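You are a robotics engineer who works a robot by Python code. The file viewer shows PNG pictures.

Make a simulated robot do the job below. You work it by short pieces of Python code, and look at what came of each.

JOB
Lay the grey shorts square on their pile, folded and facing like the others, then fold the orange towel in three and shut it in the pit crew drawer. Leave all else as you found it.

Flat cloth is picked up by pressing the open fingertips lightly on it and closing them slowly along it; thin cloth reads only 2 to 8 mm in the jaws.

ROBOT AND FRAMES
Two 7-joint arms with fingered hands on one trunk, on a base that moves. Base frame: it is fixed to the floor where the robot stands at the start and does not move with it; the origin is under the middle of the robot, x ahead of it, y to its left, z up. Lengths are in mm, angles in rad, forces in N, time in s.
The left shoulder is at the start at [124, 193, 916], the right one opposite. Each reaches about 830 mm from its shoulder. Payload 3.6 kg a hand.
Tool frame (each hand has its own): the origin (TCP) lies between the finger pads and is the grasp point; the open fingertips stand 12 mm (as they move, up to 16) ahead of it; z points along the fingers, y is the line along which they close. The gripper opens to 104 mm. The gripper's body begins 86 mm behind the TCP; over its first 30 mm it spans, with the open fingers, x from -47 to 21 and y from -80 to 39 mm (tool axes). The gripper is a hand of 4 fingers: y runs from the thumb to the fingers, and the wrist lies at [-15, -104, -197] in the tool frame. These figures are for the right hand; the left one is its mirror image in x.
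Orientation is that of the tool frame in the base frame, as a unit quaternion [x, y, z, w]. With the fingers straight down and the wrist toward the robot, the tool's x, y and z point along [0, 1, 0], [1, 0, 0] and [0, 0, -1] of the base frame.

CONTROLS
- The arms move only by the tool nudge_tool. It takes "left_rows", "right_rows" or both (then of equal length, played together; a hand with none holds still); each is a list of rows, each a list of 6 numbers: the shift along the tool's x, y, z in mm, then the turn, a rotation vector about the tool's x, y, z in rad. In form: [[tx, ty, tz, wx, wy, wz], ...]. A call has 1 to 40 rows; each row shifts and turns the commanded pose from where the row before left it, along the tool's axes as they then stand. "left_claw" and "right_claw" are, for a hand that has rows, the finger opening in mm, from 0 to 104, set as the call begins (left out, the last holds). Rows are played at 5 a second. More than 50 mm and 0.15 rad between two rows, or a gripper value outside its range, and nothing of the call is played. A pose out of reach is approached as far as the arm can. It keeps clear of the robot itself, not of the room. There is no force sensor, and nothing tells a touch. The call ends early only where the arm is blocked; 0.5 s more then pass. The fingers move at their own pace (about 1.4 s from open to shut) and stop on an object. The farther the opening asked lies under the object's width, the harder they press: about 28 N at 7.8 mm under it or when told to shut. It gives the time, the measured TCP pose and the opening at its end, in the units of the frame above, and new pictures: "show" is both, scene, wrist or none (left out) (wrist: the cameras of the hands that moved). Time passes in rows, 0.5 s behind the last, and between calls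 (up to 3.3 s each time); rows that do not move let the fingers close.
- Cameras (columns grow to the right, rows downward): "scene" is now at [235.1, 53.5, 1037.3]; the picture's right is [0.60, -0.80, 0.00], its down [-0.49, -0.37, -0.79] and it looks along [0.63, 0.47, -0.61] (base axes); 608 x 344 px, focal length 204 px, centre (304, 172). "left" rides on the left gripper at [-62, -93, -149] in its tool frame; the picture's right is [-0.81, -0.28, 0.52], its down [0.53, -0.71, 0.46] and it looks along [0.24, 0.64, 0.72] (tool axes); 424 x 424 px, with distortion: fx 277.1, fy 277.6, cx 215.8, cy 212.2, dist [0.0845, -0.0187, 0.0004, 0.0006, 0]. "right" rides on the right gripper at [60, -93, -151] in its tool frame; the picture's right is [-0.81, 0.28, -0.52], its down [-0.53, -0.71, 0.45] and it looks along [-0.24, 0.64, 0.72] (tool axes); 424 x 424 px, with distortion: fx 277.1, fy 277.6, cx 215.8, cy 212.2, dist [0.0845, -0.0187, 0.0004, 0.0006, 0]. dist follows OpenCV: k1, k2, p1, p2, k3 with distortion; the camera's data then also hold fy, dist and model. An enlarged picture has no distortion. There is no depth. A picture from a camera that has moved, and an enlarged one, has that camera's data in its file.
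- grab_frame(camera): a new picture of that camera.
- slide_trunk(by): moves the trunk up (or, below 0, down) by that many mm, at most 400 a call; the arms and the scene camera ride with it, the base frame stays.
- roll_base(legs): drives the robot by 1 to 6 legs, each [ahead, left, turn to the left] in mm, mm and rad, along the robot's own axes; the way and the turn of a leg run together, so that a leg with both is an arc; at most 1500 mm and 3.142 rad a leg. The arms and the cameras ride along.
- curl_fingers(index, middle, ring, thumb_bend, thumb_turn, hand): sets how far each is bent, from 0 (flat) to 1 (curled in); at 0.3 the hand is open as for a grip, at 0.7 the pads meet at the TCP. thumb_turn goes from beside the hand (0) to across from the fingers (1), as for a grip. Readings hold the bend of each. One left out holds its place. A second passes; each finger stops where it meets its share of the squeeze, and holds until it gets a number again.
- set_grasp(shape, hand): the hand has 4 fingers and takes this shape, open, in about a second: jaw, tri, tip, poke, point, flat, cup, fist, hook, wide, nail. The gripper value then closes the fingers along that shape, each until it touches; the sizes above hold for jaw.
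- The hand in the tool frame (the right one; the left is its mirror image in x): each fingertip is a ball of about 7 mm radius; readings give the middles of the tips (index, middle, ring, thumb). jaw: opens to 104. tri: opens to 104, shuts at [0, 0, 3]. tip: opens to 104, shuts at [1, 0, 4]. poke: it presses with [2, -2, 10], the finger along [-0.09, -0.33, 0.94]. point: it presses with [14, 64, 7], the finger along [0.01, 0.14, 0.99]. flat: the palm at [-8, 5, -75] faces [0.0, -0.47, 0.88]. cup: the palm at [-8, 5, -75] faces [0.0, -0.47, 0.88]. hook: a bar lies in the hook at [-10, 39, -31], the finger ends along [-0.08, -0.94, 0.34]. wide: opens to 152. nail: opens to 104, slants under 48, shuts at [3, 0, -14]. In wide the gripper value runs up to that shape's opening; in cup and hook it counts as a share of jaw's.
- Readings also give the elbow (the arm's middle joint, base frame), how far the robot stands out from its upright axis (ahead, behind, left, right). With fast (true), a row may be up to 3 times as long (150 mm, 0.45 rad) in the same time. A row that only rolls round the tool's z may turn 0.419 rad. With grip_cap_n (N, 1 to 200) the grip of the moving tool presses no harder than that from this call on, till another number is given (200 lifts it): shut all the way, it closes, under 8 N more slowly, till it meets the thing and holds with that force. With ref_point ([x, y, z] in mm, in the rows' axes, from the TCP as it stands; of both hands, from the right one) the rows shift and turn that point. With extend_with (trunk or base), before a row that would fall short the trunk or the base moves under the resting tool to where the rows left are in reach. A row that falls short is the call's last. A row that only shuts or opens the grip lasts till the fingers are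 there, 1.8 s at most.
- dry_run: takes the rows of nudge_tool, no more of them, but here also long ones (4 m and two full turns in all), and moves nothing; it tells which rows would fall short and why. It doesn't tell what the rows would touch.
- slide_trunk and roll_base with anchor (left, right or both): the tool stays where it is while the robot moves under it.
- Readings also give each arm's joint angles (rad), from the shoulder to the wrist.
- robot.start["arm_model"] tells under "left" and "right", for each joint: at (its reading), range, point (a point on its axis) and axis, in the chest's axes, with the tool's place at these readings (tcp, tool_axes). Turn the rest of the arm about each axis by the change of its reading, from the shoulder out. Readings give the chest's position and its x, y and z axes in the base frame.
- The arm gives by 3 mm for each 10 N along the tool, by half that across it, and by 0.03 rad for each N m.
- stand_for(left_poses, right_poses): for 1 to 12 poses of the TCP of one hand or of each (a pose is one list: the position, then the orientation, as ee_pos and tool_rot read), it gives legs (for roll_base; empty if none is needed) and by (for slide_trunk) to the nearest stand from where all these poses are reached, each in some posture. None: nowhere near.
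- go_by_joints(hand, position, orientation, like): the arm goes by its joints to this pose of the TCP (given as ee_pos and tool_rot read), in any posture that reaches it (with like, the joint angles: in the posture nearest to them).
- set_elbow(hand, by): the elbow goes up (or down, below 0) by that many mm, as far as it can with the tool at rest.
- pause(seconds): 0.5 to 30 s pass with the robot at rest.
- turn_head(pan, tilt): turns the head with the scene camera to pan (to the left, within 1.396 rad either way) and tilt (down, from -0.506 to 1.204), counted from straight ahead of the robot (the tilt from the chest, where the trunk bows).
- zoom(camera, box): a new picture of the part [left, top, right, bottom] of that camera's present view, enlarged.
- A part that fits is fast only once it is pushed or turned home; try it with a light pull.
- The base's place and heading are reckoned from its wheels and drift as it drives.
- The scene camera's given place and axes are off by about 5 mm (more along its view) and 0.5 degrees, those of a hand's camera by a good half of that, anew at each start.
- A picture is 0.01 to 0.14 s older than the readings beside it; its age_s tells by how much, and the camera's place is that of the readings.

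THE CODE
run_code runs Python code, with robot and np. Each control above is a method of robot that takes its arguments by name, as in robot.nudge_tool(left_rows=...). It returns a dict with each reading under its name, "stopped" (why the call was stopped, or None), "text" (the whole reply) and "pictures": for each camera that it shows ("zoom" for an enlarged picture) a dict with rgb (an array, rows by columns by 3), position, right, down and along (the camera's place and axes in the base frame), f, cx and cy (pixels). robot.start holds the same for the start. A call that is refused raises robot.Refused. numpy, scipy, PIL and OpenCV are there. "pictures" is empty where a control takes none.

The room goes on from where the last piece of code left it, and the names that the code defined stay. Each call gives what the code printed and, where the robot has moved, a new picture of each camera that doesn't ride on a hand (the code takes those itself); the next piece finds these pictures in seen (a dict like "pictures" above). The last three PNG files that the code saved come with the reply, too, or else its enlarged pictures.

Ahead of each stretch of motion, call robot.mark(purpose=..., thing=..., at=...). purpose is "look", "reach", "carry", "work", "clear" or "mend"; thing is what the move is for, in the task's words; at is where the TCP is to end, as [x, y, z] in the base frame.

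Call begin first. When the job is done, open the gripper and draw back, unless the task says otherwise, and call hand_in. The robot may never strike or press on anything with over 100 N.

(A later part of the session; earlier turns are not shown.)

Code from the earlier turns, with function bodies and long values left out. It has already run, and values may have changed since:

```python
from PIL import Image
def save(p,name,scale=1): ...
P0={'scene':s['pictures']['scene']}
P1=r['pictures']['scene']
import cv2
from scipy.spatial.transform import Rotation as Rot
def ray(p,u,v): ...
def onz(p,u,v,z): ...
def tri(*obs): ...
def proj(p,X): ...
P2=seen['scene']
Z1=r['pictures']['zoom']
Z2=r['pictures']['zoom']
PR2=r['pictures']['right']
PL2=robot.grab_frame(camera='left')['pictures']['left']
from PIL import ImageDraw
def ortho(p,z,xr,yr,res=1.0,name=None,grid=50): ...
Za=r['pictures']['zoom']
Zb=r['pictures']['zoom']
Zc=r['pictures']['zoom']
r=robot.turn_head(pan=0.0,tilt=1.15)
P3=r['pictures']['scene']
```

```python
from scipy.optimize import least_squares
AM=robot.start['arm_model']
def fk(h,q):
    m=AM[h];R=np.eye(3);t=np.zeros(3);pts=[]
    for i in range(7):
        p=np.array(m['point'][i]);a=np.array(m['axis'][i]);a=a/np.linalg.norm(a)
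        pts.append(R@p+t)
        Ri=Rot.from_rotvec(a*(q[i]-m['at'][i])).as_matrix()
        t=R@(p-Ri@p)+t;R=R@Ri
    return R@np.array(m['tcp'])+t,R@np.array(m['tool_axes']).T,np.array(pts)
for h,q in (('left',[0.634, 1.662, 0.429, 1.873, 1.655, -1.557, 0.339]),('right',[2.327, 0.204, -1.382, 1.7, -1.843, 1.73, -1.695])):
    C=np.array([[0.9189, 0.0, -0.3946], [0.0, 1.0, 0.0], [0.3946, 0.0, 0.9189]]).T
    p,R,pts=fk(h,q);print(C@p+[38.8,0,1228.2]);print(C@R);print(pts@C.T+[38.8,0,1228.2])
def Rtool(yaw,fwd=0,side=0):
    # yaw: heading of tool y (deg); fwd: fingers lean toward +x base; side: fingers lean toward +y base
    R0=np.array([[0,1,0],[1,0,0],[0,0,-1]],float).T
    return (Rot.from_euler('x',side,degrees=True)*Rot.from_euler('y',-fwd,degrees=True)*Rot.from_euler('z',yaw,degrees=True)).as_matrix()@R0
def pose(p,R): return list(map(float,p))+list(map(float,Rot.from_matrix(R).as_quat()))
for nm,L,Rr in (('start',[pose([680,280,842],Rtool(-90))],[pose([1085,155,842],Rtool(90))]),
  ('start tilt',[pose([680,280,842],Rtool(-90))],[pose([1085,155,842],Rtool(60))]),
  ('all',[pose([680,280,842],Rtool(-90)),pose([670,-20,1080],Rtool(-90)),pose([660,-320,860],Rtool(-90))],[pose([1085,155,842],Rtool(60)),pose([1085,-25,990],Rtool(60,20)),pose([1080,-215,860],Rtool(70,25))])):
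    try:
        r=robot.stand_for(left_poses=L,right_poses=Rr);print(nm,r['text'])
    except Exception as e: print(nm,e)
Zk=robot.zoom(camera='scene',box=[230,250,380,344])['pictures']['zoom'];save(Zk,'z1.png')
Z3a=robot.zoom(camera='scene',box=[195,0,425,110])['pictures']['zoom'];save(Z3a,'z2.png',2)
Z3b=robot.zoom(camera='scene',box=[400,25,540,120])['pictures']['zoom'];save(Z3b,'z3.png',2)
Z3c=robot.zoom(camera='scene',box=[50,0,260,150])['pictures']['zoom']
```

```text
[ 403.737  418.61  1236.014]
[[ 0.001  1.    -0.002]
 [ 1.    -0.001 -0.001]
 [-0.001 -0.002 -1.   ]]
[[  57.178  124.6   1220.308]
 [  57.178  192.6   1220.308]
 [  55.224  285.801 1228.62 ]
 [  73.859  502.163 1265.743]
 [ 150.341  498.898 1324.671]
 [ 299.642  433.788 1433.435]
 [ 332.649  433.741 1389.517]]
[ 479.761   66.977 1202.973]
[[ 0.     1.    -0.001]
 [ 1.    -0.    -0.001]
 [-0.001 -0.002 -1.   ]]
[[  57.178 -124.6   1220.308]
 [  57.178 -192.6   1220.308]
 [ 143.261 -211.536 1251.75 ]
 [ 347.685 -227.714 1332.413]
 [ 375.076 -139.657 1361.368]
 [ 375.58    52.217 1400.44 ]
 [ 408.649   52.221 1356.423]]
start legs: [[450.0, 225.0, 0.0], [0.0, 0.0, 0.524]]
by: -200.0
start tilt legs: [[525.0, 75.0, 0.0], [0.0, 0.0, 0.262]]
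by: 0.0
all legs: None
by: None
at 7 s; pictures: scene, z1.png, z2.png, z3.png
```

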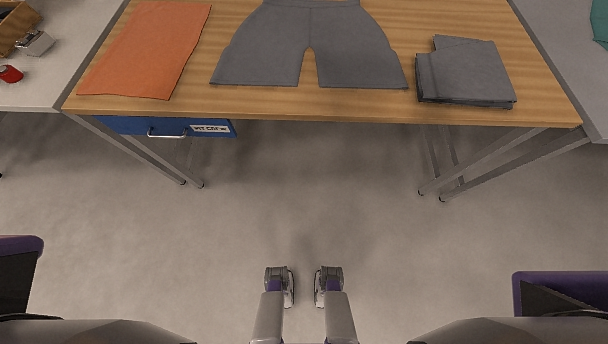

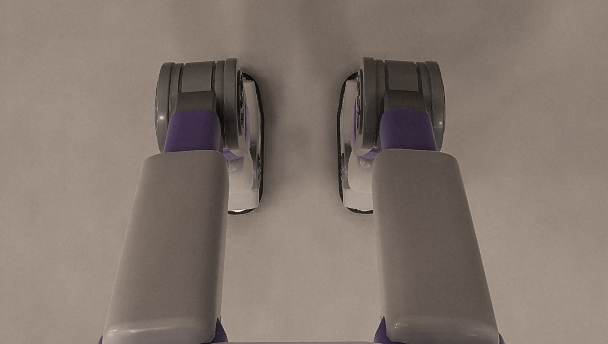

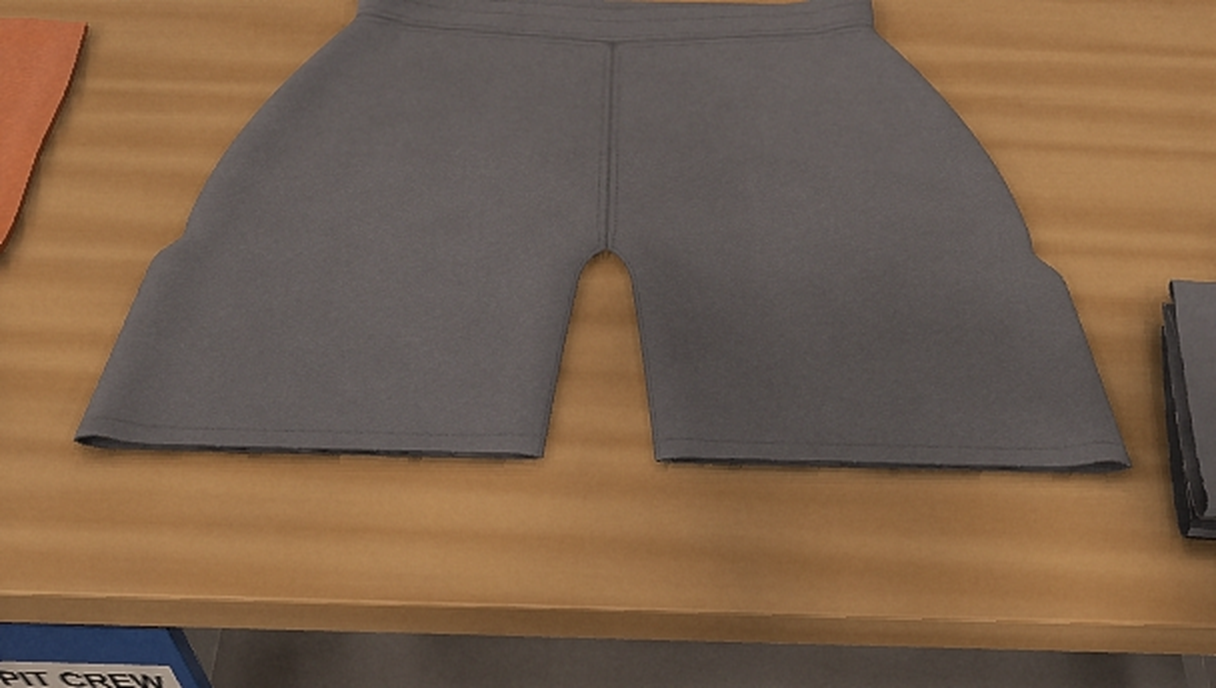

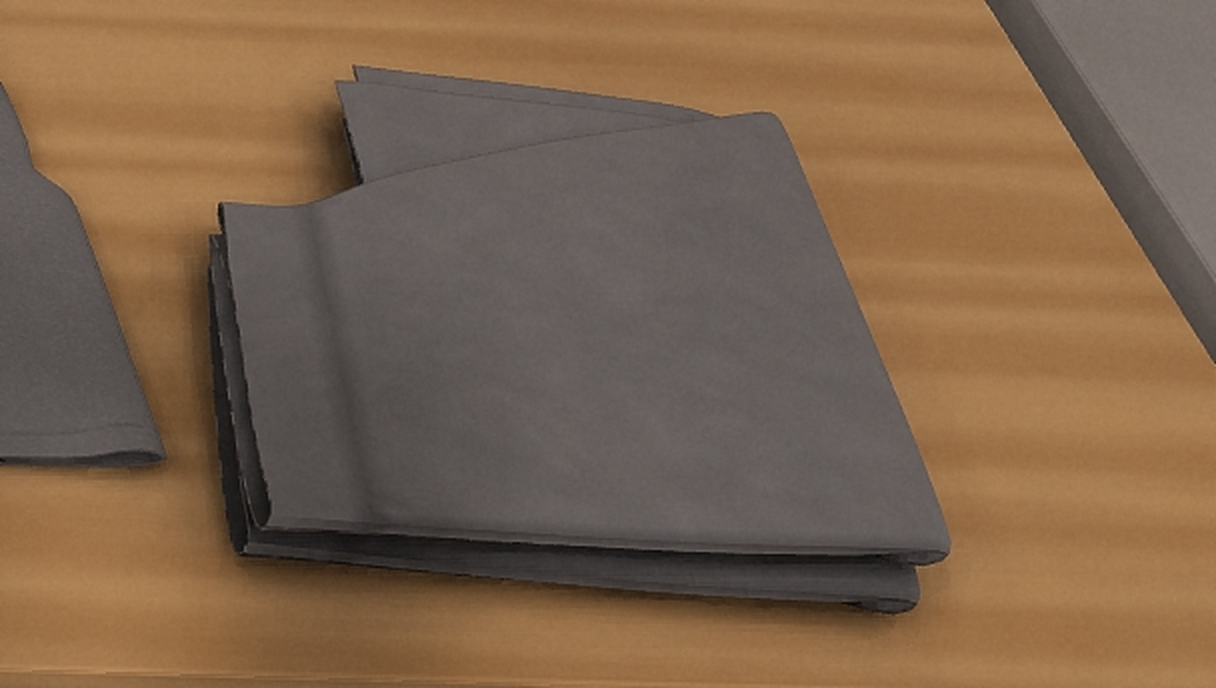

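```python
OFF={'scene':np.zeros(6),'left':np.zeros(6),'right':np.zeros(6)}
def corr(p,cam,off=None):
    o=OFF[cam] if off is None else off
    q=dict(p);R=np.array([p['right'],p['down'],p['along']],float).T
    q['position']=np.asarray(p['position'])+R@o[:3]
    R2=R@Rot.from_rotvec(o[3:]).as_matrix()
    q['right'],q['down'],q['along']=R2.T
    return q
OBS=[]
def add(p,cam,sc,**k):
    for n,(u,v) in k.items(): OBS.append((n,p,cam,u/sc,v/sc))
add(Z3a,'scene',2,Lh=(75,440),Li=(543,458),Ri=(657,461),Rh=(1131,466),cr=(607,251),ju=(612,43))
add(Z2,'scene',2,Lh=(108,647),Li=(652,468),Ri=(760,431),Rh=(1115,308),cr=(689,272),ju=(671,133))
add(PR2,'right',2,Lh=(59,377),Li=(322,535),Ri=(379,571),Rh=(578,692),cr=(411,429),ju=(459,325),tFR=(229,143))
add(P0['right'],'right',2,Lh=(77,76),ju=(602,173),dBR=(37,416))
add(P0['left'],'left',2,Lh=(556,195),tNR=(452,351),tFR=(360,71),dBR=(758,358))
add(P0['scene'],'scene',2,Lh=(654,234),Li=(908,314),Ri=(1007,346),cr=(972,254),tNR=(550,231),tFR=(735,155),tNL=(430,183),dBR=(641,385))
add(P1,'scene',2,Li=(376,406),Ri=(451,391),Rh=(680,340),cr=(414,328))
add(P3,'scene',2,tNR=(336,200),tNL=(153,188),tFR=(423,9),dBR=(473,275))
add(Z3b,'scene',2,pWF=(221,203),pWN=(268,527),pHF=(337,81),pHF0=(355,65),pWN0=(242,552),pFN=(948,552),pFF=(774,114),Rh=(165,459))
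add(Z1,'scene',1,pWF=(124,153),pWN=(212,296),pHF=(149,90),pHF0=(153,81),pWN0=(209,311),pFN=(479,209),pFF=(312,60),Rh=(152,277))
add(Zc,'right',2,pWF=(224,77),pWN=(139,576),pWN0=(98,576),Rh=(68,389))
def bundle(OBS,verbose=True):
    names=sorted(set(o[0] for o in OBS));cams=['scene','left','right']
    X0=np.array([tri(*[(o[1],o[3],o[4]) for o in OBS if o[0]==n])[0] for n in names])
    def res(x):
        off={c:x[6*i:6*i+6] for i,c in enumerate(cams)};X=x[18:].reshape(-1,3);r=[]
        for n,p,c,u,v in OBS:
            uv=proj(corr(p,c,off[c]),X[names.index(n)])[0]
            sg=max(0.7,p['f']/600)
            r+=[(uv[0]-u)/sg,(uv[1]-v)/sg]
        for c in cams:
            k=1 if c=='scene' else 0.6
            r+=list(off[c][:3]/(np.array([3,3,6])*k))+list(off[c][3:]/(0.006*k))
        return np.array(r)
    so=least_squares(res,np.r_[np.zeros(18),X0.ravel()],x_scale=np.r_[np.tile([1,1,1,.002,.002,.002],3),np.ones(X0.size)],loss='soft_l1')
    cov=np.linalg.inv(so.jac.T@so.jac);sd=np.sqrt(np.diag(cov))
    for i,c in enumerate(cams): OFF[c]=so.x[6*i:6*i+6];print(c,OFF[c][:3],np.degrees(OFF[c][3:]))
    X=dict(zip(names,so.x[18:].reshape(-1,3)))
    if verbose:
        for i,n in enumerate(names):print(n,X[n].round(1),sd[18+3*i:21+3*i].round(1))
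    print('rms',np.sqrt(np.mean(so.fun**2)))
    return X
LM=bundle(OBS)
ortho(corr(Z2,'scene'),830,(600,1180),(-400,350),0.7,'o1.png')
ortho(corr(Z3b,'scene'),852,(520,950),(-720,-300),0.5,'o2.png')
```

```text
scene [0.577 2.064 5.071] [-0.322  0.089  0.315]
left [-2.794 -0.733  0.285] [ 0.083 -0.175 -0.03 ]
right [ 0.452 -0.689 -2.861] [0.395 0.026 0.042]
Lh [659.8 299.7 827.9] [2.6 1.9 2. ]
Li [651.9  18.4 821. ] [3.2 1.4 2.6]
Rh [ 638.2 -334.   824.6] [3.5 2.7 3.1]
Ri [647.6 -52.4 821.9] [3.1 1.5 2.3]
cr [839.8 -25.2 820.8] [4.4 1.7 2.6]
dBR [551.6 241.7 682.5] [2.5 1.8 3.2]
ju [1072.6  -33.1  821.3] [6.3 2.1 3.7]
pFF [ 826.6 -651.   850.2] [19.3 17.6 13.1]
pFN [ 555.  -612.8  855.1] [ 9.7 13.6 10.8]
pHF [ 870.9 -462.7  838. ] [19.5 11.9 12.9]
pHF0 [ 894.4 -481.8  831. ] [20.4 12.6 13.2]
pWF [ 777.2 -381.6  842.2] [5.2 3.6 3.9]
pWN [ 586.1 -359.5  838.4] [3.6 3.3 3.8]
pWN0 [ 585.7 -356.4  823.7] [3.6 3.1 3.8]
tFR [1090.1  370.6  826.1] [6.7 2.9 3.2]
tNL [618.5 705.1 826.9] [5.3 8.4 5. ]
tNR [594.8 415.  823.5] [3.4 2.7 2.9]
rms 0.5686020938583267
at 7 s; pictures: o1.png, o2.png
```

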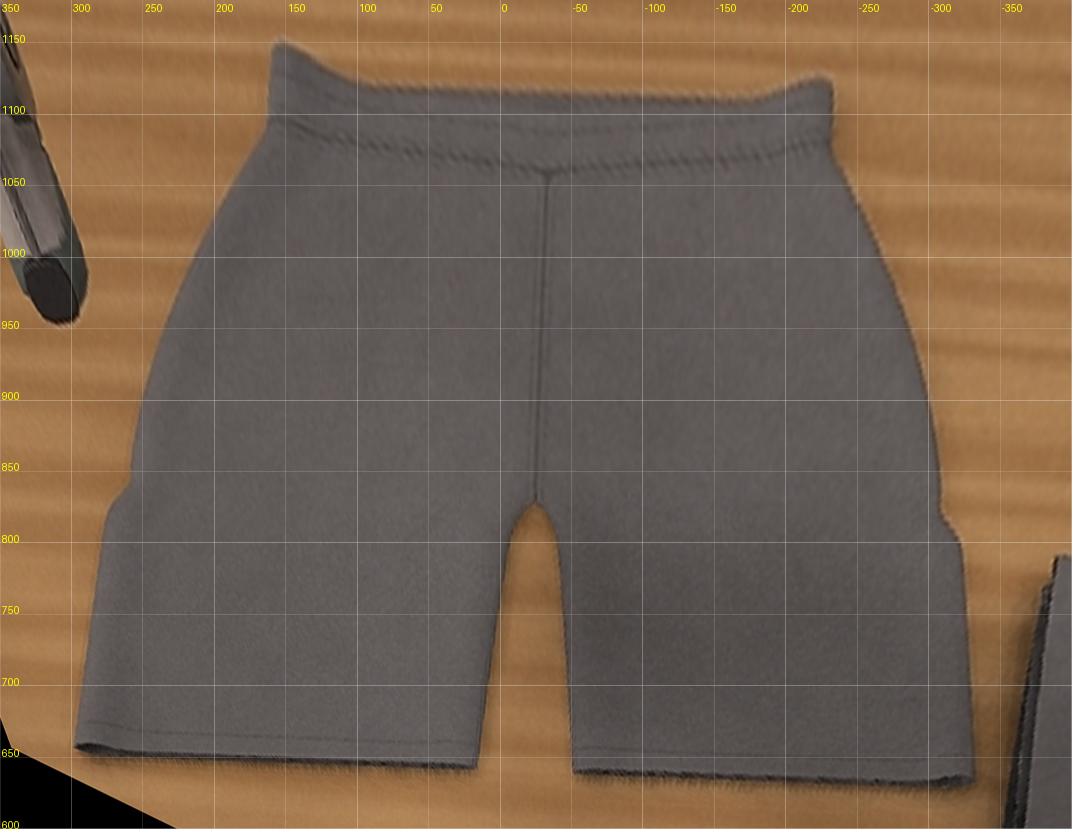

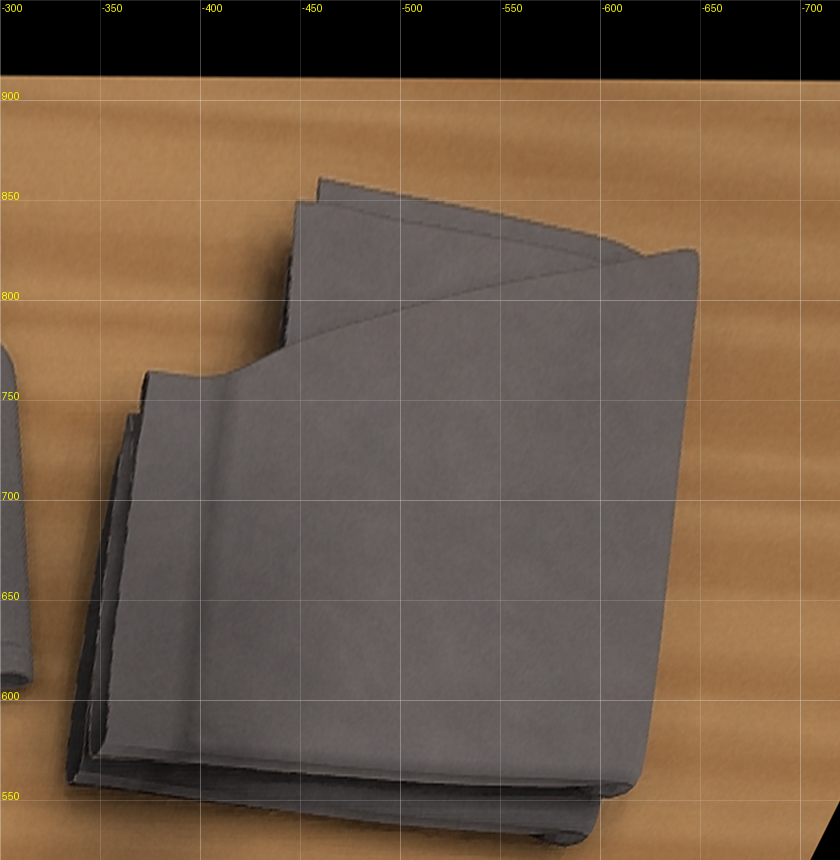

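```python
from scipy.spatial.transform import Slerp
ST={}
def upd(r):
    for k,v in r.items():
        if k not in('pictures','text'): ST[k]=v
    return r
upd(r)
def meas(h): return np.array(ST[h+'_ee_pos'],float),Rot.from_quat(ST[h+'_tool_rot']).as_matrix()
def rows_from(start,poses):
    p,R=start;out=[]
    for p2,R2 in poses:
        out.append([float(a) for a in np.r_[R.T@(np.asarray(p2,float)-p),Rot.from_matrix(R.T@R2).as_rotvec()]]);p,R=np.asarray(p2,float),R2
    return out
def tobase(stand,cur=None):
    cur=cur or ST['robot x, y, heading']
    Ra=Rot.from_euler('z',cur[2]-stand[2]).as_matrix()
    return lambda P:(Ra@(np.asarray(P[0],float)-[stand[0],stand[1],0])+[cur[0],cur[1],0],Ra@P[1])
def dry(L=None,Rr=None,stand=None):
    f=tobase(stand) if stand else (lambda P:P);k={}
    if L:k['left_rows']=rows_from(meas('left'),[f(P) for P in L])
    if Rr:k['right_rows']=rows_from(meas('right'),[f(P) for P in Rr])
    return robot.dry_run(**k)
ZT=820
L=[([1000,250,1000],Rtool(-60,20)),([1095,160,ZT+12],Rtool(-80,18)),([1090,110,ZT+130],Rtool(-80,25)),([1090,-30,ZT+180],Rtool(-70,30)),([1085,-160,ZT+120],Rtool(-70,35)),([1083,-225,ZT+30],Rtool(-65,40))]
Rr=[([700,150,1000],Rtool(70)),([690,285,ZT+12],Rtool(85)),([685,200,ZT+180],Rtool(85)),([680,-20,ZT+260],Rtool(85)),([675,-220,ZT+180],Rtool(90,0,10)),([670,-320,ZT+30],Rtool(90,0,20))]
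for st in ([400,50,0],[440,50,0],[440,80,-0.25]):
    print(st);r=dry(L,Rr,st);print(r['text'])
print(r.keys())
```

```text
[400, 50, 0]
Traceback (most recent call last):
  File "code11", line 27, in <module>
    print(st);r=dry(L,Rr,st);print(r['text'])
                ~~~^^^^^^^^^
  File "code11", line 19, in dry
    f=tobase(stand) if stand else (lambda P:P);k={}
      ~~~~~~^^^^^^^
  File "code11", line 15, in tobase
    cur=cur or ST['robot x, y, heading']
               ~~^^^^^^^^^^^^^^^^^^^^^^^
KeyError: 'robot x, y, heading'
at 7 s; pictures: none, as the robot has not moved
```

```python
rr=robot.grab_frame(camera='scene');print(rr.keys())
ST.update({'left_ee_pos':[404.0,418.9,1236.0],'left_tool_rot':[0.707,0.707,-0.001,-0.001],'right_ee_pos':[480.1,66.9,1203.2],'right_tool_rot':[0.708,0.706,-0.001,-0.001],'robot x, y, heading':[2.1,-1.7,-0.002]})
upd(rr)
for st in ([400,50,0],[440,50,0],[440,80,-0.25]):
    print(st);r=dry(L,Rr,st);print(r['text'])
print(r.keys())
```

```text
dict_keys(['stopped', 'text', 'taken', 'pictures'])
[400, 50, 0]
left hand would fall short: row 2, 3, 4, 5, 6 (row 2: joint 1, 2 at its end (1 is at the shoulder); short by 90.0 mm and 0.14 rad; the last pose is in reach with the trunk moved by -150.0 mm; with extend_with the robot looks for a place from which the rows are in reach)
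right hand would fall short: row 4, 5, 6 (row 4: joint 4, 7 at its end (1 is at the shoulder); short by 23.0 mm and 0.035 rad; another posture of the arm reaches the last pose; with extend_with the robot looks for a place from which the rows are in reach)
left fingertips at the last pose, as now bent (base frame): [[702.0, -333.0, 862.0], [715.0, -327.0, 871.0], [725.0, -321.0, 884.0], [668.0, -224.0, 834.0]]
right fingertips at the last pose, as now bent (base frame): [[267.0, -317.0, 867.0], [284.0, -315.0, 867.0], [301.0, -317.0, 871.0], [273.0, -427.0, 828.0]]
[440, 50, 0]
left hand would fall short: row 2, 3, 4, 5, 6 (row 2: joint 1, 2 at its end (1 is at the shoulder); short by 57.0 mm and 0.087 rad; the last pose is in reach with the trunk moved by -150.0 mm; with extend_with the robot looks for a place from which the rows are in reach)
right hand would fall short: row 4, 5, 6 (row 4: joint 4 at its end (1 is at the shoulder); short by 137.0 mm and 0.0 rad; another posture of the arm reaches the last pose; with extend_with the robot looks for a place from which the rows are in reach)
left fingertips at the last pose, as now bent (base frame): [[662.0, -333.0, 861.0], [675.0, -327.0, 871.0], [685.0, -321.0, 884.0], [628.0, -224.0, 834.0]]
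right fingertips at the last pose, as now bent (base frame): [[227.0, -317.0, 867.0], [244.0, -315.0, 867.0], [261.0, -317.0, 870.0], [233.0, -427.0, 828.0]]
[440, 80, -0.25]
left hand would fall short: row 6 (row 6: the arm would meet the other arm; short by 31.0 mm and 0.035 rad; another posture of the arm reaches the last pose; with extend_with the robot looks for a place from which the rows are in reach)
right hand would fall short: row 4, 5, 6 (row 4: joint 4, 7 at its end (1 is at the shoulder); short by 71.0 mm and 0.0 rad; another posture of the arm reaches the last pose; with extend_with the robot looks for a place from which the rows are in reach)
left fingertips at the last pose, as now bent (base frame): [[731.0, -189.0, 862.0], [742.0, -180.0, 871.0], [750.0, -171.0, 884.0], [671.0, -92.0, 834.0]]
right fingertips at the last pose, as now bent (base frame): [[305.0, -281.0, 867.0], [321.0, -275.0, 867.0], [338.0, -272.0, 871.0], [338.0, -386.0, 828.0]]
dict_keys(['stopped', 'text', 'left hand would fall short', 'right hand would fall short', 'left fingertips at the last pose, as now bent (base frame)', 'right fingertips at the last pose, as now bent (base frame)', 'pictures'])
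at 7 s; pictures: scene
```

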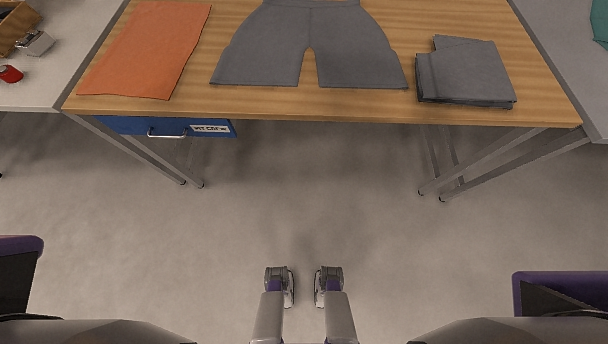

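```python
import time
def chest(zc):
    pit=np.interp(zc,[780,929.6,1228.2,1315],np.radians([51.9,42.35,23.24,17.7]))
    return np.array([-60.2+251*np.sin(pit),0,zc]),Rot.from_euler('y',pit).as_matrix()
_A={h:(np.array(AM[h]['point']),np.array(AM[h]['axis'])/np.linalg.norm(AM[h]['axis'],axis=1)[:,None],np.array(AM[h]['at']),np.array(AM[h]['range']),np.array(AM[h]['tcp']),np.array(AM[h]['tool_axes']).T) for h in AM}
def rod(a,t):
    K=np.array([[0,-a[2],a[1]],[a[2],0,-a[0]],[-a[1],a[0],0]]);return np.eye(3)+np.sin(t)*K+(1-np.cos(t))*K@K
def fkj(h,q):
    P,A,at,rg,tcp,TA=_A[h];R=np.eye(3);t=np.zeros(3);pts=np.zeros((7,3));ax=np.zeros((7,3))
    for i in range(7):
        pts[i]=R@P[i]+t;ax[i]=R@A[i];Ri=rod(A[i],q[i]-at[i]);t=R@(P[i]-Ri@P[i])+t;R=R@Ri
    return R@tcp+t,R@TA,pts,ax
def tochest(P,stand,zc):
    c,C=chest(zc);Rb=Rot.from_euler('z',stand[2]).as_matrix()
    p=C.T@(Rb.T@(np.asarray(P[0],float)-[stand[0],stand[1],0])-c);return p,C.T@Rb.T@P[1]
def fromchest(X,stand,zc):
    c,C=chest(zc);Rb=Rot.from_euler('z',stand[2]).as_matrix();return (X@C.T+c)@Rb.T+[stand[0],stand[1],0]
def ik(h,p,R,q0,it=60,center=0.15):
    rg=_A[h][3];q=np.array(q0,float);mid=rg.mean(1);half=(rg[:,1]-rg[:,0])/2
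    for k in range(it):
        pp,RR,pts,ax=fkj(h,q)
        e=np.r_[(p-pp)/300,Rot.from_matrix(R@RR.T).as_rotvec()]
        J=np.vstack([np.cross(ax,pp-pts).T/300,ax.T])
        u=(q-mid)/half;w=1/(1+30*np.abs(u)**16)
        Jw=J*w;Ji=(Jw.T)@np.linalg.inv(Jw@J.T+1e-3*np.eye(6))
        dq=Ji@e
        if k<it-12:
            N=np.eye(7)-np.linalg.pinv(J)@J;dq+=N@(-center*u**7/half*3)
        n=np.abs(dq).max()
        if n>0.3:dq*=0.3/n
        q=np.clip(q+dq,rg[:,0]+0.01,rg[:,1]-0.01)
    pp,RR,pts,ax=fkj(h,q)
    err=np.linalg.norm(p-pp)+200*np.linalg.norm(Rot.from_matrix(R@RR.T).as_rotvec())
    return q,err,pts
QL=np.array([0.634,1.662,0.429,1.873,1.655,-1.557,0.339]);QR=np.array([2.327,0.204,-1.382,1.7,-1.843,1.73,-1.695])
def chk(h,poses,stand,zc,q0=None,show=True):
    q=(QL if h=='left' else QR) if q0 is None else q0;out=[]
    for P in poses:
        p,R=tochest(P,stand,zc);q,err,pts=ik(h,p,R,q);W=fromchest(pts,stand,zc);rg=_A[h][3]
        m=np.minimum(q-rg[:,0],rg[:,1]-q)
        out.append((q,err,W))
        if show:print(h[0],np.round(P[0]).astype(int),'err %.0f'%err,'q',q.round(2),'marg %.2f j%d'%(m.min(),m.argmin()+1),'reach %.0f'%np.linalg.norm(pts[5]-pts[1]),'elb',W[3].round().astype(int),'wr',W[5].round().astype(int))
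    return out
for st,zc in (([400,50,0],1080),([400,80,-0.25],1100),([380,150,-0.45],1100)):
    print(st,zc);chk('left',L,st,zc);chk('right',Rr,st,zc)
```

```text
[400, 50, 0] 1080
l [1000  250 1000] err 0 q [-0.39  2.11  1.09  1.75  2.   -0.72 -0.57] marg 0.46 j2 reach 429 elb [ 648  498 1162] wr [ 896  348 1172]
l [1095  160  832] err 13 q [-1.03  2.56  1.45  1.11  2.08 -0.81 -1.19] marg 0.01 j2 reach 541 elb [ 768  391 1056] wr [1030  274 1019]
l [1090  110  950] err 18 q [-0.87  2.56  1.54  1.29  1.87 -0.84 -0.89] marg 0.01 j2 reach 515 elb [ 766  391 1104] wr [1004  227 1127]
l [1090  -30 1000] err 203 q [-0.81  2.56  1.57  1.4   1.38 -0.77 -0.19] marg 0.01 j2 reach 496 elb [ 764  391 1120] wr [ 978  200 1160]
l [1085 -160  940] err 400 q [-0.96  2.56  1.57  1.51  0.84 -0.84  0.27] marg 0.01 j2 reach 477 elb [ 768  391 1080] wr [ 965  179 1089]
l [1083 -225  850] err 524 q [-1.14  2.56  1.53  1.58  0.36 -0.99  0.6 ] marg 0.01 j2 reach 464 elb [ 765  391 1029] wr [943 166 990]
r [ 700  150 1000] err 0 q [ 2.32  0.31 -1.2   2.32 -1.64  1.33 -2.27] marg 0.20 j4 reach 295 elb [ 791 -212 1132] wr [ 678   47 1197]
r [690 285 832] err 0 q [ 2.16 -0.09 -1.72  1.96 -2.03  0.9  -2.4 ] marg 0.31 j2 reach 383 elb [ 801  -87 1072] wr [ 696  180 1029]
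r [ 685  200 1000] err 0 q [ 2.31  0.16 -1.24  2.16 -1.58  1.23 -2.54] marg 0.35 j4 reach 335 elb [ 799 -166 1131] wr [ 691   95 1197]
r [ 680  -20 1080] err 0 q [ 2.09  0.69 -0.53  2.36 -1.03  1.65 -2.79] marg 0.16 j4 reach 285 elb [ 743 -330 1081] wr [ 686 -125 1277]
r [ 675 -220 1000] err 145 q [ 1.22  0.68  0.58  2.22 -0.75  2.   -2.99] marg 0.01 j7 reach 320 elb [ 652 -351  899] wr [ 696 -362 1185]
r [ 670 -320  850] err 483 q [ 0.99  0.68  0.76  1.28 -0.99  2.   -2.99] marg 0.01 j7 reach 516 elb [ 605 -355  869] wr [ 769 -569  976]
[400, 80, -0.25] 1100
l [1000  250 1000] err 0 q [ 0.14  1.81  0.52  1.95  1.84 -0.72 -0.42] marg 0.57 j4 reach 386 elb [ 663  520 1162] wr [ 896  348 1172]
l [1095  160  832] err 0 q [-0.85  2.26  1.06  1.36  2.27 -0.56 -1.18] marg 0.30 j1 reach 504 elb [ 798  410 1112] wr [1031  265 1019]
l [1090  110  950] err 0 q [-0.64  2.27  1.12  1.53  1.95 -0.62 -0.79] marg 0.30 j2 reach 473 elb [ 790  409 1160] wr [1004  215 1127]
l [1090  -30 1000] err 0 q [-0.74  2.55  1.37  1.51  1.33 -0.69 -0.02] marg 0.01 j2 reach 477 elb [ 828  324 1161] wr [ 973   73 1160]
l [1085 -160  940] err 239 q [-1.02  2.56  1.57  1.43  0.81 -0.82  0.26] marg 0.01 j2 reach 491 elb [ 837  320 1089] wr [ 994   77 1089]
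l [1083 -225  850] err 379 q [-1.14  2.56  1.47  1.43  0.34 -0.88  0.68] marg 0.01 j2 reach 492 elb [ 835  321 1054] wr [988  82 999]
r [ 700  150 1000] err 0 q [ 2.26  0.18 -1.27  2.23 -1.65  1.21 -2.48] marg 0.28 j4 reach 317 elb [ 728 -233 1141] wr [ 678   47 1197]
r [690 285 832] err 0 q [ 2.09 -0.25 -1.75  1.86 -1.95  0.83 -2.62] marg 0.16 j2 reach 406 elb [ 749 -101 1076] wr [ 696  180 1029]
r [ 685  200 1000] err 0 q [ 2.27  0.03 -1.3   2.08 -1.55  1.13 -2.74] marg 0.26 j7 reach 354 elb [ 741 -185 1143] wr [ 691   95 1197]
r [ 680  -20 1080] err 0 q [ 1.94  0.46 -0.57  2.25 -1.15  1.72 -2.99] marg 0.01 j7 reach 311 elb [ 685 -319 1062] wr [ 686 -125 1277]
r [ 675 -220 1000] err 217 q [ 1.35  0.48  0.24  2.   -0.95  2.   -2.99] marg 0.01 j7 reach 375 elb [ 610 -327  920] wr [ 708 -368 1189]
r [ 670 -320  850] err 476 q [ 1.17  0.6   0.26  1.15 -1.24  2.   -2.99] marg 0.01 j7 reach 536 elb [ 557 -346  899] wr [ 763 -537  970]
[380, 150, -0.45] 1100
l [1000  250 1000] err 0 q [ 0.49  1.59  0.33  2.03  1.55 -0.95 -0.19] marg 0.49 j4 reach 368 elb [ 704  554 1103] wr [ 896  348 1172]
l [1095  160  832] err 0 q [-0.76  2.13  0.93  1.42  2.2  -0.48 -1.03] marg 0.39 j1 reach 494 elb [ 818  432 1121] wr [1031  265 1019]
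l [1090  110  950] err 0 q [-0.52  2.17  0.97  1.56  1.86 -0.58 -0.62] marg 0.40 j2 reach 468 elb [ 811  427 1168] wr [1004  215 1127]
l [1090  -30 1000] err 0 q [-0.7   2.47  1.3   1.47  1.28 -0.71  0.07] marg 0.10 j2 reach 484 elb [ 843  332 1165] wr [ 973   73 1160]
l [1085 -160  940] err 195 q [-1.02  2.56  1.57  1.28  0.82 -0.82  0.25] marg 0.01 j2 reach 516 elb [ 856  299 1089] wr [1002   49 1089]
l [1083 -225  850] err 345 q [-1.14  2.56  1.47  1.23  0.38 -0.83  0.67] marg 0.01 j2 reach 523 elb [ 854  300 1054] wr [1007   60  999]
r [ 700  150 1000] err 0 q [ 2.16  0.2  -1.22  2.14 -1.54  1.23 -2.82] marg 0.18 j7 reach 339 elb [ 640 -227 1111] wr [ 678   47 1197]
r [690 285 832] err 0 q [ 2.13 -0.22 -1.77  1.86 -1.76  0.74 -2.91] marg 0.09 j7 reach 406 elb [ 686 -104 1088] wr [ 696  180 1029]
r [ 685  200 1000] err 9 q [ 1.97 -0.05 -1.09  2.03 -1.57  1.43 -2.99] marg 0.01 j7 reach 368 elb [ 672 -158 1057] wr [ 690   95 1197]
r [ 680  -20 1080] err 72 q [ 1.79  0.16 -0.39  2.02 -1.25  2.   -2.99] marg 0.01 j7 reach 369 elb [ 631 -227 1014] wr [ 686 -124 1279]
r [ 675 -220 1000] err 335 q [ 1.61  0.4  -0.05  1.43 -1.14  2.   -2.99] marg 0.01 j7 reach 492 elb [ 562 -285  973] wr [ 735 -383 1183]
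r [ 670 -320  850] err 518 q [ 1.56  0.53 -0.25  0.59 -1.39  2.   -2.99] marg 0.01 j7 reach 591 elb [ 532 -305  969] wr [ 733 -513  955]
at 7 s; pictures: none, as the robot has not moved
```

```python
def brod(a,t):
    K=np.array([[0,-a[2],a[1]],[a[2],0,-a[0]],[-a[1],a[0],0]]);return np.eye(3)+np.sin(t)[:,None,None]*K+(1-np.cos(t))[:,None,None]*(K@K)
def bfk(h,Q):
    P,A,at,rg,tcp,TA=_A[h];n=len(Q);R=np.tile(np.eye(3),(n,1,1));t=np.zeros((n,3));pts=np.zeros((n,7,3));ax=np.zeros((n,7,3))
    for i in range(7):
        pts[:,i]=R@P[i]+t;ax[:,i]=R@A[i];Ri=brod(A[i],Q[:,i]-at[i]);t=np.einsum('nij,nj->ni',R,P[i]-Ri@P[i])+t;R=R@Ri
    return R@tcp+t,R@TA,pts,ax
def bik(h,p,R,Q,it=30):
    rg=_A[h][3];Q=Q.copy()
    for k in range(it+1):
        pp,RR,pts,ax=bfk(h,Q)
        e=np.concatenate([(p-pp)/300,Rot.from_matrix(R@RR.transpose(0,2,1)).as_rotvec()],1)
        if k==it:break
        J=np.concatenate([np.cross(ax,pp[:,None]-pts).transpose(0,2,1)/300,ax.transpose(0,2,1)],1)
        dq=np.einsum('nji,nj->ni',J,np.linalg.solve(J@J.transpose(0,2,1)+2e-3*np.eye(6),e[...,None])[...,0])
        n=np.abs(dq).max(1,keepdims=True);dq*=np.minimum(1,0.5/np.maximum(n,1e-9))
        Q=np.clip(Q+dq,rg[:,0],rg[:,1])
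    return Q,np.linalg.norm(e,axis=1)*300,pts
rng=np.random.default_rng(0)
def allik(h,P,stand,zc,n=300):
    rg=_A[h][3];p,R=tochest(P,stand,zc)
    Q,e,pts=bik(h,p,R,rng.uniform(rg[:,0],rg[:,1],(n,7)));ok=e<2
    Q,pts=Q[ok],pts[ok];m=np.minimum(Q-rg[:,0],rg[:,1]-Q).min(1)
    return Q,m,fromchest(pts,stand,zc),pts
def branches(h,poses,stand,zc):
    for P in poses:
        Q,m,W,pts=allik(h,P,stand,zc);txt=''
        key=(Q[:,5]>0)*1+(Q[:,1]>1.57)*2
        for k in range(4):
            i=np.where((key==k)&(W[:,3,2]>900))[0]
            if len(i):
                j=i[m[i].argmax()];txt+='\n    b%d m%.2f %s elb %s'%(k,m[j],Q[j].round(1),W[j,3].round().astype(int))
        print(h[0],np.round(P[0]).astype(int),txt)
t=time.time()
for st,zc in (([400,50,0],1080),([400,80,-0.3],1100)):
    print(st,zc);branches('left',L[1:],st,zc);branches('right',Rr[1:],st,zc)
print(time.time()-t)
```

```text
[400, 50, 0] 1080
l [1095  160  832] 
    b0 m0.97 [ 2.   0.6 -1.5  1.1  1.9 -0.9 -1.1] elb [ 768  386 1031]
    b1 m0.97 [ 2.   0.6 -1.5  1.1 -1.3  0.9  2. ] elb [ 768  386 1030]
l [1090  110  950] 
    b0 m0.93 [ 2.   0.5 -1.2  1.3  1.6 -1.1 -0.9] elb [ 775  375 1049]
    b1 m0.73 [ 1.9  0.4 -0.9  1.3 -1.8  1.2  2.3] elb [ 779  357 1013]
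l [1090  -30 1000] 
    b0 m0.68 [ 2.3  0.3 -1.5  1.3  1.4 -0.8 -0.3] elb [ 797  299 1115]
    b1 m0.43 [ 1.8  0.  -0.7  1.3 -2.3  1.3  2.6] elb [797 233 995]
l [1085 -160  940] 
    b0 m0.32 [ 2.2 -0.1 -1.6  1.   1.1 -0.7 -0.1] elb [ 801  189 1081]
    b1 m0.21 [ 1.9 -0.2 -1.   1.  -2.4  0.9  2.8] elb [ 790  167 1008]
l [1083 -225  850] 
    b0 m0.08 [ 2.  -0.3 -1.6  0.7  0.6 -0.5  0.2] elb [ 774  115 1016]
    b1 m0.04 [ 1.9 -0.3 -1.6  0.7 -2.5  0.6 -3. ] elb [ 773  115 1012]
r [690 285 832] 
    b0 m0.33 [ 1.9 -0.1 -1.5  2.   1.  -1.1  0.6] elb [793 -91 997]
    b1 m0.33 [ 1.9 -0.1 -1.6  2.  -2.1  1.1 -2.5] elb [ 795  -91 1004]
r [ 685  200 1000] 
    b0 m0.35 [ 2.5  0.2 -1.4  2.2  1.7 -1.   0.6] elb [ 776 -182 1196]
    b1 m0.35 [ 2.1  0.1 -1.1  2.2 -1.7  1.5 -2.6] elb [ 806 -139 1070]
r [ 680  -20 1080] 
    b0 m0.16 [ 2.5  1.  -1.   2.4  2.3 -1.3  0.1] elb [ 677 -384 1147]
    b1 m0.16 [ 2.   0.5 -0.4  2.4 -1.1  1.8 -2.7] elb [ 770 -287 1052]
    b2 m0.16 [ 0.2  2.1  1.1  2.4  2.6 -1.  -0.3] elb [ 572 -390 1245]
    b3 m0.16 [ 0.3  2.2  1.   2.4 -0.4  0.9  2.7] elb [ 554 -383 1261]
r [ 675 -220 1000] 
    b0 m0.26 [ 0.1  1.3  1.1  2.3  2.4 -1.7 -0.8] elb [ 474 -449 1007]
    b1 m0.26 [ 0.3  1.2  0.9  2.3 -0.7  1.7  2.4] elb [ 491 -444  985]
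    b2 m0.26 [ 2.   1.9 -1.1  2.3  2.6 -1.5 -1.1] elb [ 429 -449 1092]
    b3 m0.26 [ 1.7  1.9 -0.9  2.3 -0.5  1.4  2. ] elb [ 418 -442 1123]
r [ 670 -320  850] 
    b0 m0.43 [-0.7  1.2  1.2  1.9  2.4 -1.6 -1.7] elb [ 401 -440 1030]
    b1 m0.43 [-0.7  1.2  1.2  1.9 -0.7  1.6  1.5] elb [ 401 -439 1029]
    b2 m0.44 [ 2.4  2.  -2.   1.9  2.4 -1.6 -1.7] elb [ 401 -440 1032]
    b3 m0.62 [ 1.5  1.9 -1.4  1.9 -0.5  1.4  1.2] elb [ 427 -444 1125]
[400, 80, -0.3] 1100
l [1095  160  832] 
    b0 m1.11 [ 1.8  1.  -1.3  1.4  1.7 -0.8 -1. ] elb [ 788  422 1035]
    b1 m0.88 [ 2.   1.  -1.7  1.4 -1.2  0.7  2.1] elb [ 794  422 1071]
    b2 m0.37 [-0.8  2.2  0.9  1.4  2.3 -0.5 -1.2] elb [ 802  408 1123]
    b3 m0.37 [-0.8  2.2  0.9  1.4 -0.8  0.5  1.9] elb [ 802  409 1122]
l [1090  110  950] 
    b0 m0.94 [ 1.8  0.9 -1.   1.6  1.5 -1.  -0.7] elb [ 802  407 1047]
    b1 m0.64 [ 1.5  0.7 -0.5  1.6 -2.   1.4  2.4] elb [805 360 974]
    b2 m0.40 [-0.7  2.2  1.2  1.6  1.8 -0.7 -0.7] elb [ 794  415 1142]
    b3 m0.38 [-0.6  2.2  1.1  1.6 -1.2  0.6  2.4] elb [ 793  411 1159]
l [1090  -30 1000] 
    b0 m0.95 [ 2.   0.6 -1.1  1.6  1.1 -1.1 -0.2] elb [ 844  314 1065]
    b1 m0.30 [ 1.6  0.2 -0.3  1.6 -2.6  1.5  2.5] elb [820 204 952]
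    b2 m0.10 [-0.9  2.5  1.6  1.6  1.2 -0.8 -0. ] elb [ 838  328 1131]
l [1085 -160  940] 
    b0 m0.72 [ 2.1  0.3 -1.5  1.3  0.8 -0.8  0.2] elb [ 853  214 1085]
    b1 m0.43 [ 2.5  0.2 -2.1  1.3 -2.1  0.5 -2.6] elb [ 838  192 1179]
l [1083 -225  850] 
    b0 m0.48 [ 1.9  0.1 -1.6  1.1  0.4 -0.7  0.5] elb [ 831  144 1020]
    b1 m0.26 [ 2.3 -0.1 -2.3  1.1 -2.6  0.5 -2. ] elb [ 825  109 1116]
r [690 285 832] 
    b0 m0.13 [ 1.8 -0.3 -1.6  1.8  1.1 -1.1  0.3] elb [ 722 -106  988]
    b1 m0.13 [ 1.8 -0.3 -1.6  1.8 -2.1  1.1 -2.8] elb [ 723 -106  990]
r [ 685  200 1000] 
    b0 m0.42 [ 2.5  0.  -1.5  2.   1.8 -0.9  0.3] elb [ 711 -194 1205]
    b1 m0.22 [ 2.2 -0.1 -1.2  2.  -1.6  1.2 -2.8] elb [ 735 -179 1115]
r [ 680  -20 1080] 
    b0 m0.29 [ 2.6  0.8 -1.4  2.2  2.3 -1.1 -0.3] elb [ 572 -382 1207]
    b1 m0.14 [ 2.8  0.8 -1.6  2.2 -0.7  1.   2.7] elb [ 544 -376 1245]
    b2 m0.20 [-0.5  2.4  1.7  2.2  2.4 -1.1 -0.3] elb [ 566 -381 1214]
    b3 m0.21 [-0.3  2.4  1.5  2.2 -0.6  1.   2.7] elb [ 539 -373 1252]
r [ 675 -220 1000] 
    b0 m0.45 [ 1.8  1.3 -0.9  2.1  2.4 -1.5 -1. ] elb [ 433 -443 1073]
    b1 m0.45 [ 1.6  1.3 -0.7  2.1 -0.8  1.6  2.2] elb [ 438 -442 1061]
    b2 m0.38 [-0.8  1.8  1.6  2.1  2.5 -1.4 -1.1] elb [ 421 -442 1112]
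    b3 m0.45 [-0.2  1.8  0.9  2.1 -0.6  1.3  1.9] elb [ 413 -437 1150]
r [ 670 -320  850] 
    b0 m0.44 [ 1.2  1.4 -0.8  1.7  2.4 -1.6 -1.7] elb [ 402 -438 1037]
    b1 m0.55 [ 2.1  1.4 -1.8  1.7 -0.6  1.5  1.3] elb [ 410 -443 1079]
    b2 m0.28 [-0.8  1.7  1.1  1.7  2.6 -1.4 -1.9] elb [ 414 -443 1091]
    b3 m0.66 [-0.3  1.9  0.3  1.7 -0.3  1.3  1.1] elb [ 438 -438 1143]
1.8057565689086914
at 7 s; pictures: none, as the robot has not moved
```

```python
L=[([1100,148,ZT+13],Rtool(-88,14)),([1098,90,ZT+100],Rtool(-85,22)),([1095,-30,ZT+140],Rtool(-80,30)),([1092,-150,ZT+100],Rtool(-75,35,5)),([1088,-210,ZT+30],Rtool(-70,35,10))]
Rr=[([690,280,ZT+13],Rtool(85)),([687,180,ZT+150],Rtool(85)),([682,-20,ZT+200],Rtool(85)),([675,-220,ZT+150],Rtool(88,0,10)),([670,-315,ZT+30],Rtool(90,0,20))]
def best(h,P,stand,zc,n=60):
    rg=_A[h][3];p,R=tochest(P,stand,zc)
    lo=np.array([1.0,-0.3,-2.2,0.5,0.3,-1.8,-2]);hi=np.array([2.6,1.4,-0.3,2.3,2.6,-0.4,1.5])
    Q,e,pts=bik(h,p,R,rng.uniform(lo,hi,(n,7)),it=18);W=fromchest(pts,stand,zc)
    ok=(e<2)&(Q[:,5]<0)&(Q[:,1]<1.5)&(W[:,3,2]>930)
    if not ok.any():return -1,None,None
    m=np.minimum(Q-rg[:,0],rg[:,1]-Q);m[:,3]=np.minimum(m[:,3]*1.5,(Q[:,3]-0.4));m=m.min(1);m[~ok]=-9;j=m.argmax()
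    return m[j],Q[j],W[j]
res=[]
for zc in (1080,1150,1228):
  for x in (370,400,430):
    for y in (20,70,120):
      for th in (0,-0.15,-0.3):
        st=[x,y,th];ms=[best('left',P,st,zc)[0] for P in (L[0],L[4])]+[best('right',P,st,zc)[0] for P in (Rr[0],Rr[2],Rr[3],Rr[4])]
        res.append((min(ms),zc,st,np.round(ms,2)))
for zc in (1080,1150,1228):
    for a in sorted([a for a in res if a[1]==zc],key=lambda a:-a[0])[:5]:print(a)
```

```text
(np.float64(0.2501529823846602), 1080, [400, 120, -0.3], array([0.85, 0.25, 0.26, 0.31, 0.45, 0.37]))
(np.float64(0.170398739233524), 1080, [430, 120, -0.3], array([1.04, 0.32, 0.24, 0.17, 0.43, 0.37]))
(np.float64(0.15349147461697754), 1080, [400, 70, -0.15], array([0.68, 0.18, 0.25, 0.15, 0.45, 0.35]))
(np.float64(0.11469851437793055), 1080, [370, 20, -0.15], array([0.38, 0.32, 0.11, 0.33, 0.42, 0.47]))
(np.float64(0.11275334202593362), 1080, [370, 70, -0.3], array([0.63, 0.41, 0.11, 0.46, 0.52, 0.46]))
(np.float64(0.15526799231439006), 1150, [400, 70, -0.3], array([0.67, 0.38, 0.16, 0.23, 0.62, 0.52]))
(np.float64(0.09548621532182722), 1150, [400, 20, -0.15], array([0.43, 0.31, 0.14, 0.1 , 0.31, 0.58]))
(np.float64(0.08119371660302965), 1150, [430, 120, -0.3], array([0.88, 0.21, 0.31, 0.08, 0.54, 0.44]))
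(np.float64(0.0661943022071565), 1150, [430, 70, -0.3], array([0.88, 0.45, 0.16, 0.07, 0.48, 0.52]))
(np.float64(0.018812869089377238), 1150, [370, 70, -0.3], array([0.4 , 0.02, 0.15, 0.39, 0.63, 0.5 ]))
(np.float64(0.09936205965397948), 1228, [430, 70, -0.3], array([0.58, 0.14, 0.22, 0.1 , 0.63, 0.57]))
(np.float64(0.05831407623593421), 1228, [430, 20, -0.3], array([0.55, 0.51, 0.06, 0.13, 0.45, 0.65]))
(np.float64(0.035212836821227944), 1228, [400, 20, -0.3], array([0.24, 0.26, 0.04, 0.3 , 0.6 , 0.64]))
(-1, 1228, [370, 20, 0], array([-1.  , -1.  ,  0.31,  0.13,  0.48,  0.54]))
(-1, 1228, [370, 20, -0.15], array([-1.  , -1.  ,  0.15,  0.3 ,  0.6 ,  0.63]))
at 7 s; pictures: none, as the robot has not moved
```

```python
robot.mark(purpose='reach',thing='grey shorts',at=[1100,150,900])
r=upd(robot.slide_trunk(by=-130));print(r['stopped'],r['time'],r['chest position'],r['chest axes'],r['stands out'])
def leg_to(x,y,th):
    # one leg whose way and turn run together (an arc)
    c=ST['robot x, y, heading'];d=Rot.from_euler('z',-c[2]).as_matrix()[:2,:2]@(np.array([x,y])-c[:2]);w=th-c[2]
    if abs(w)<1e-6:return [float(d[0]),float(d[1]),0.0]
    V=np.array([[np.sin(w),-(1-np.cos(w))],[1-np.cos(w),np.sin(w)]])/w
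    a=np.linalg.solve(V,d);return [float(a[0]),float(a[1]),float(w)]
lg=leg_to(398,108,-0.3);print(lg)
r=upd(robot.roll_base(legs=[lg]));print(r['text'])
P4=r['pictures']['scene'];save(P4,'s1.png',2)
```

```text
None 9.6 [66.6, 0.0, 1100.5] [[0.8365, 0.0, -0.548], [0.0, 1.0, 0.0], [0.548, 0.0, 0.8365]] [560.0, 280.0, 570.0, 280.0]
[376.2840573812105, 168.62898421542823, -0.298]
time: 12.5
left_ee_pos: [909.3, 391.4, 1106.4]
left_tool_rot: [0.804, 0.594, 0.0, 0.0]
left_opening: 103.6
left_shape: jaw
left_bend: [0.3, 0.3, 0.3, 0.3, 0.97]
left_fingertips: [[-6.1, 57.3, 2.8], [10.8, 58.3, 3.7], [28.5, 60.3, -0.1], [0.1, -58.7, 2.2]]
left_joint angles: [0.998, 1.522, 0.4, 1.939, 1.588, -1.747, 0.356]
left_elbow: [653.0, 560.0, 1097.0]
right_ee_pos: [878.6, 33.4, 1073.9]
right_tool_rot: [0.805, 0.593, -0.001, -0.001]
right_opening: 103.6
right_shape: jaw
right_bend: [0.3, 0.3, 0.3, 0.3, 0.97]
right_fingertips: [[6.0, 57.4, 3.2], [-11.1, 59.7, 4.2], [-27.2, 58.3, 0.7], [0.1, -59.3, 1.9]]
right_joint angles: [2.402, 0.178, -1.237, 1.782, -1.911, 1.89, -1.656]
right_elbow: [701.0, -213.0, 1175.9]
trunk travel left (down, up): [-320.0, 216.0]
robot x, y, heading: [396.8, 110.2, -0.298]
stands out: [560.0, 280.0, 570.0, 280.0]
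chest position: [463.9, 90.7, 1100.4]
chest axes: [[0.7992, -0.2465, -0.5483], [0.2946, 0.9556, -0.0001], [0.5239, -0.1615, 0.8363]]
head pan, tilt: [0.002, 1.15]
at 12 s; pictures: scene, s1.png
```

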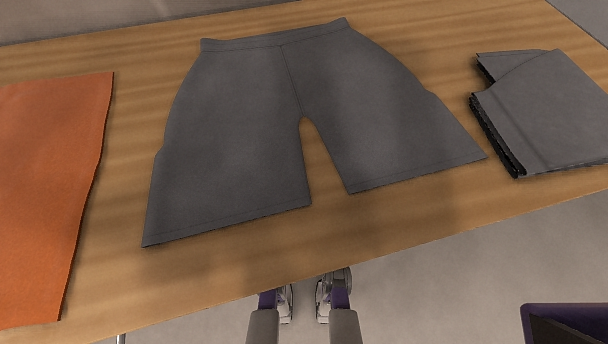

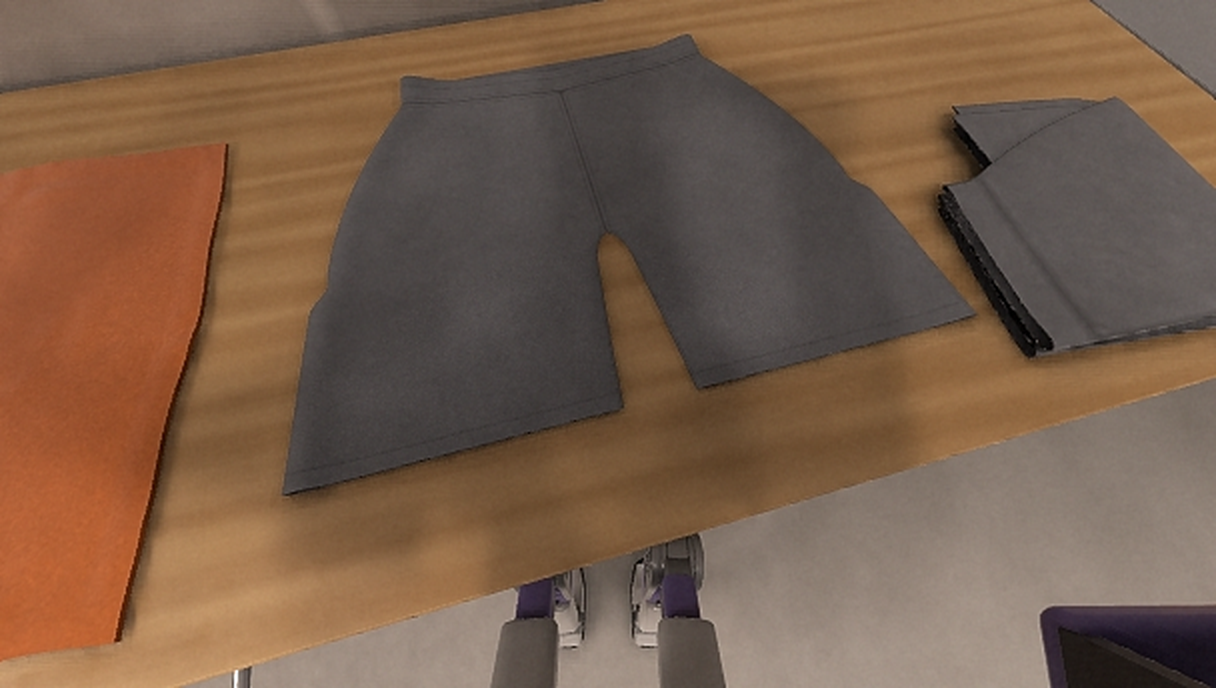

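```python
def zoom(cam,box,name=None,sc=1):
    p=robot.zoom(camera=cam,box=box)['pictures']['zoom']
    if name:save(p,name,sc)
    return p
def grab(cam,name=None,sc=2):
    p=robot.grab_frame(camera=cam)['pictures'][cam]
    if name:save(p,name,sc)
    return p
Z4=zoom('scene',[130,5,510,255],'z1.png',2)
PL4=grab('left','l.png');PR4=grab('right','r.png')
```

```text
at 12 s; pictures: z1.png, l.png, r.png
```

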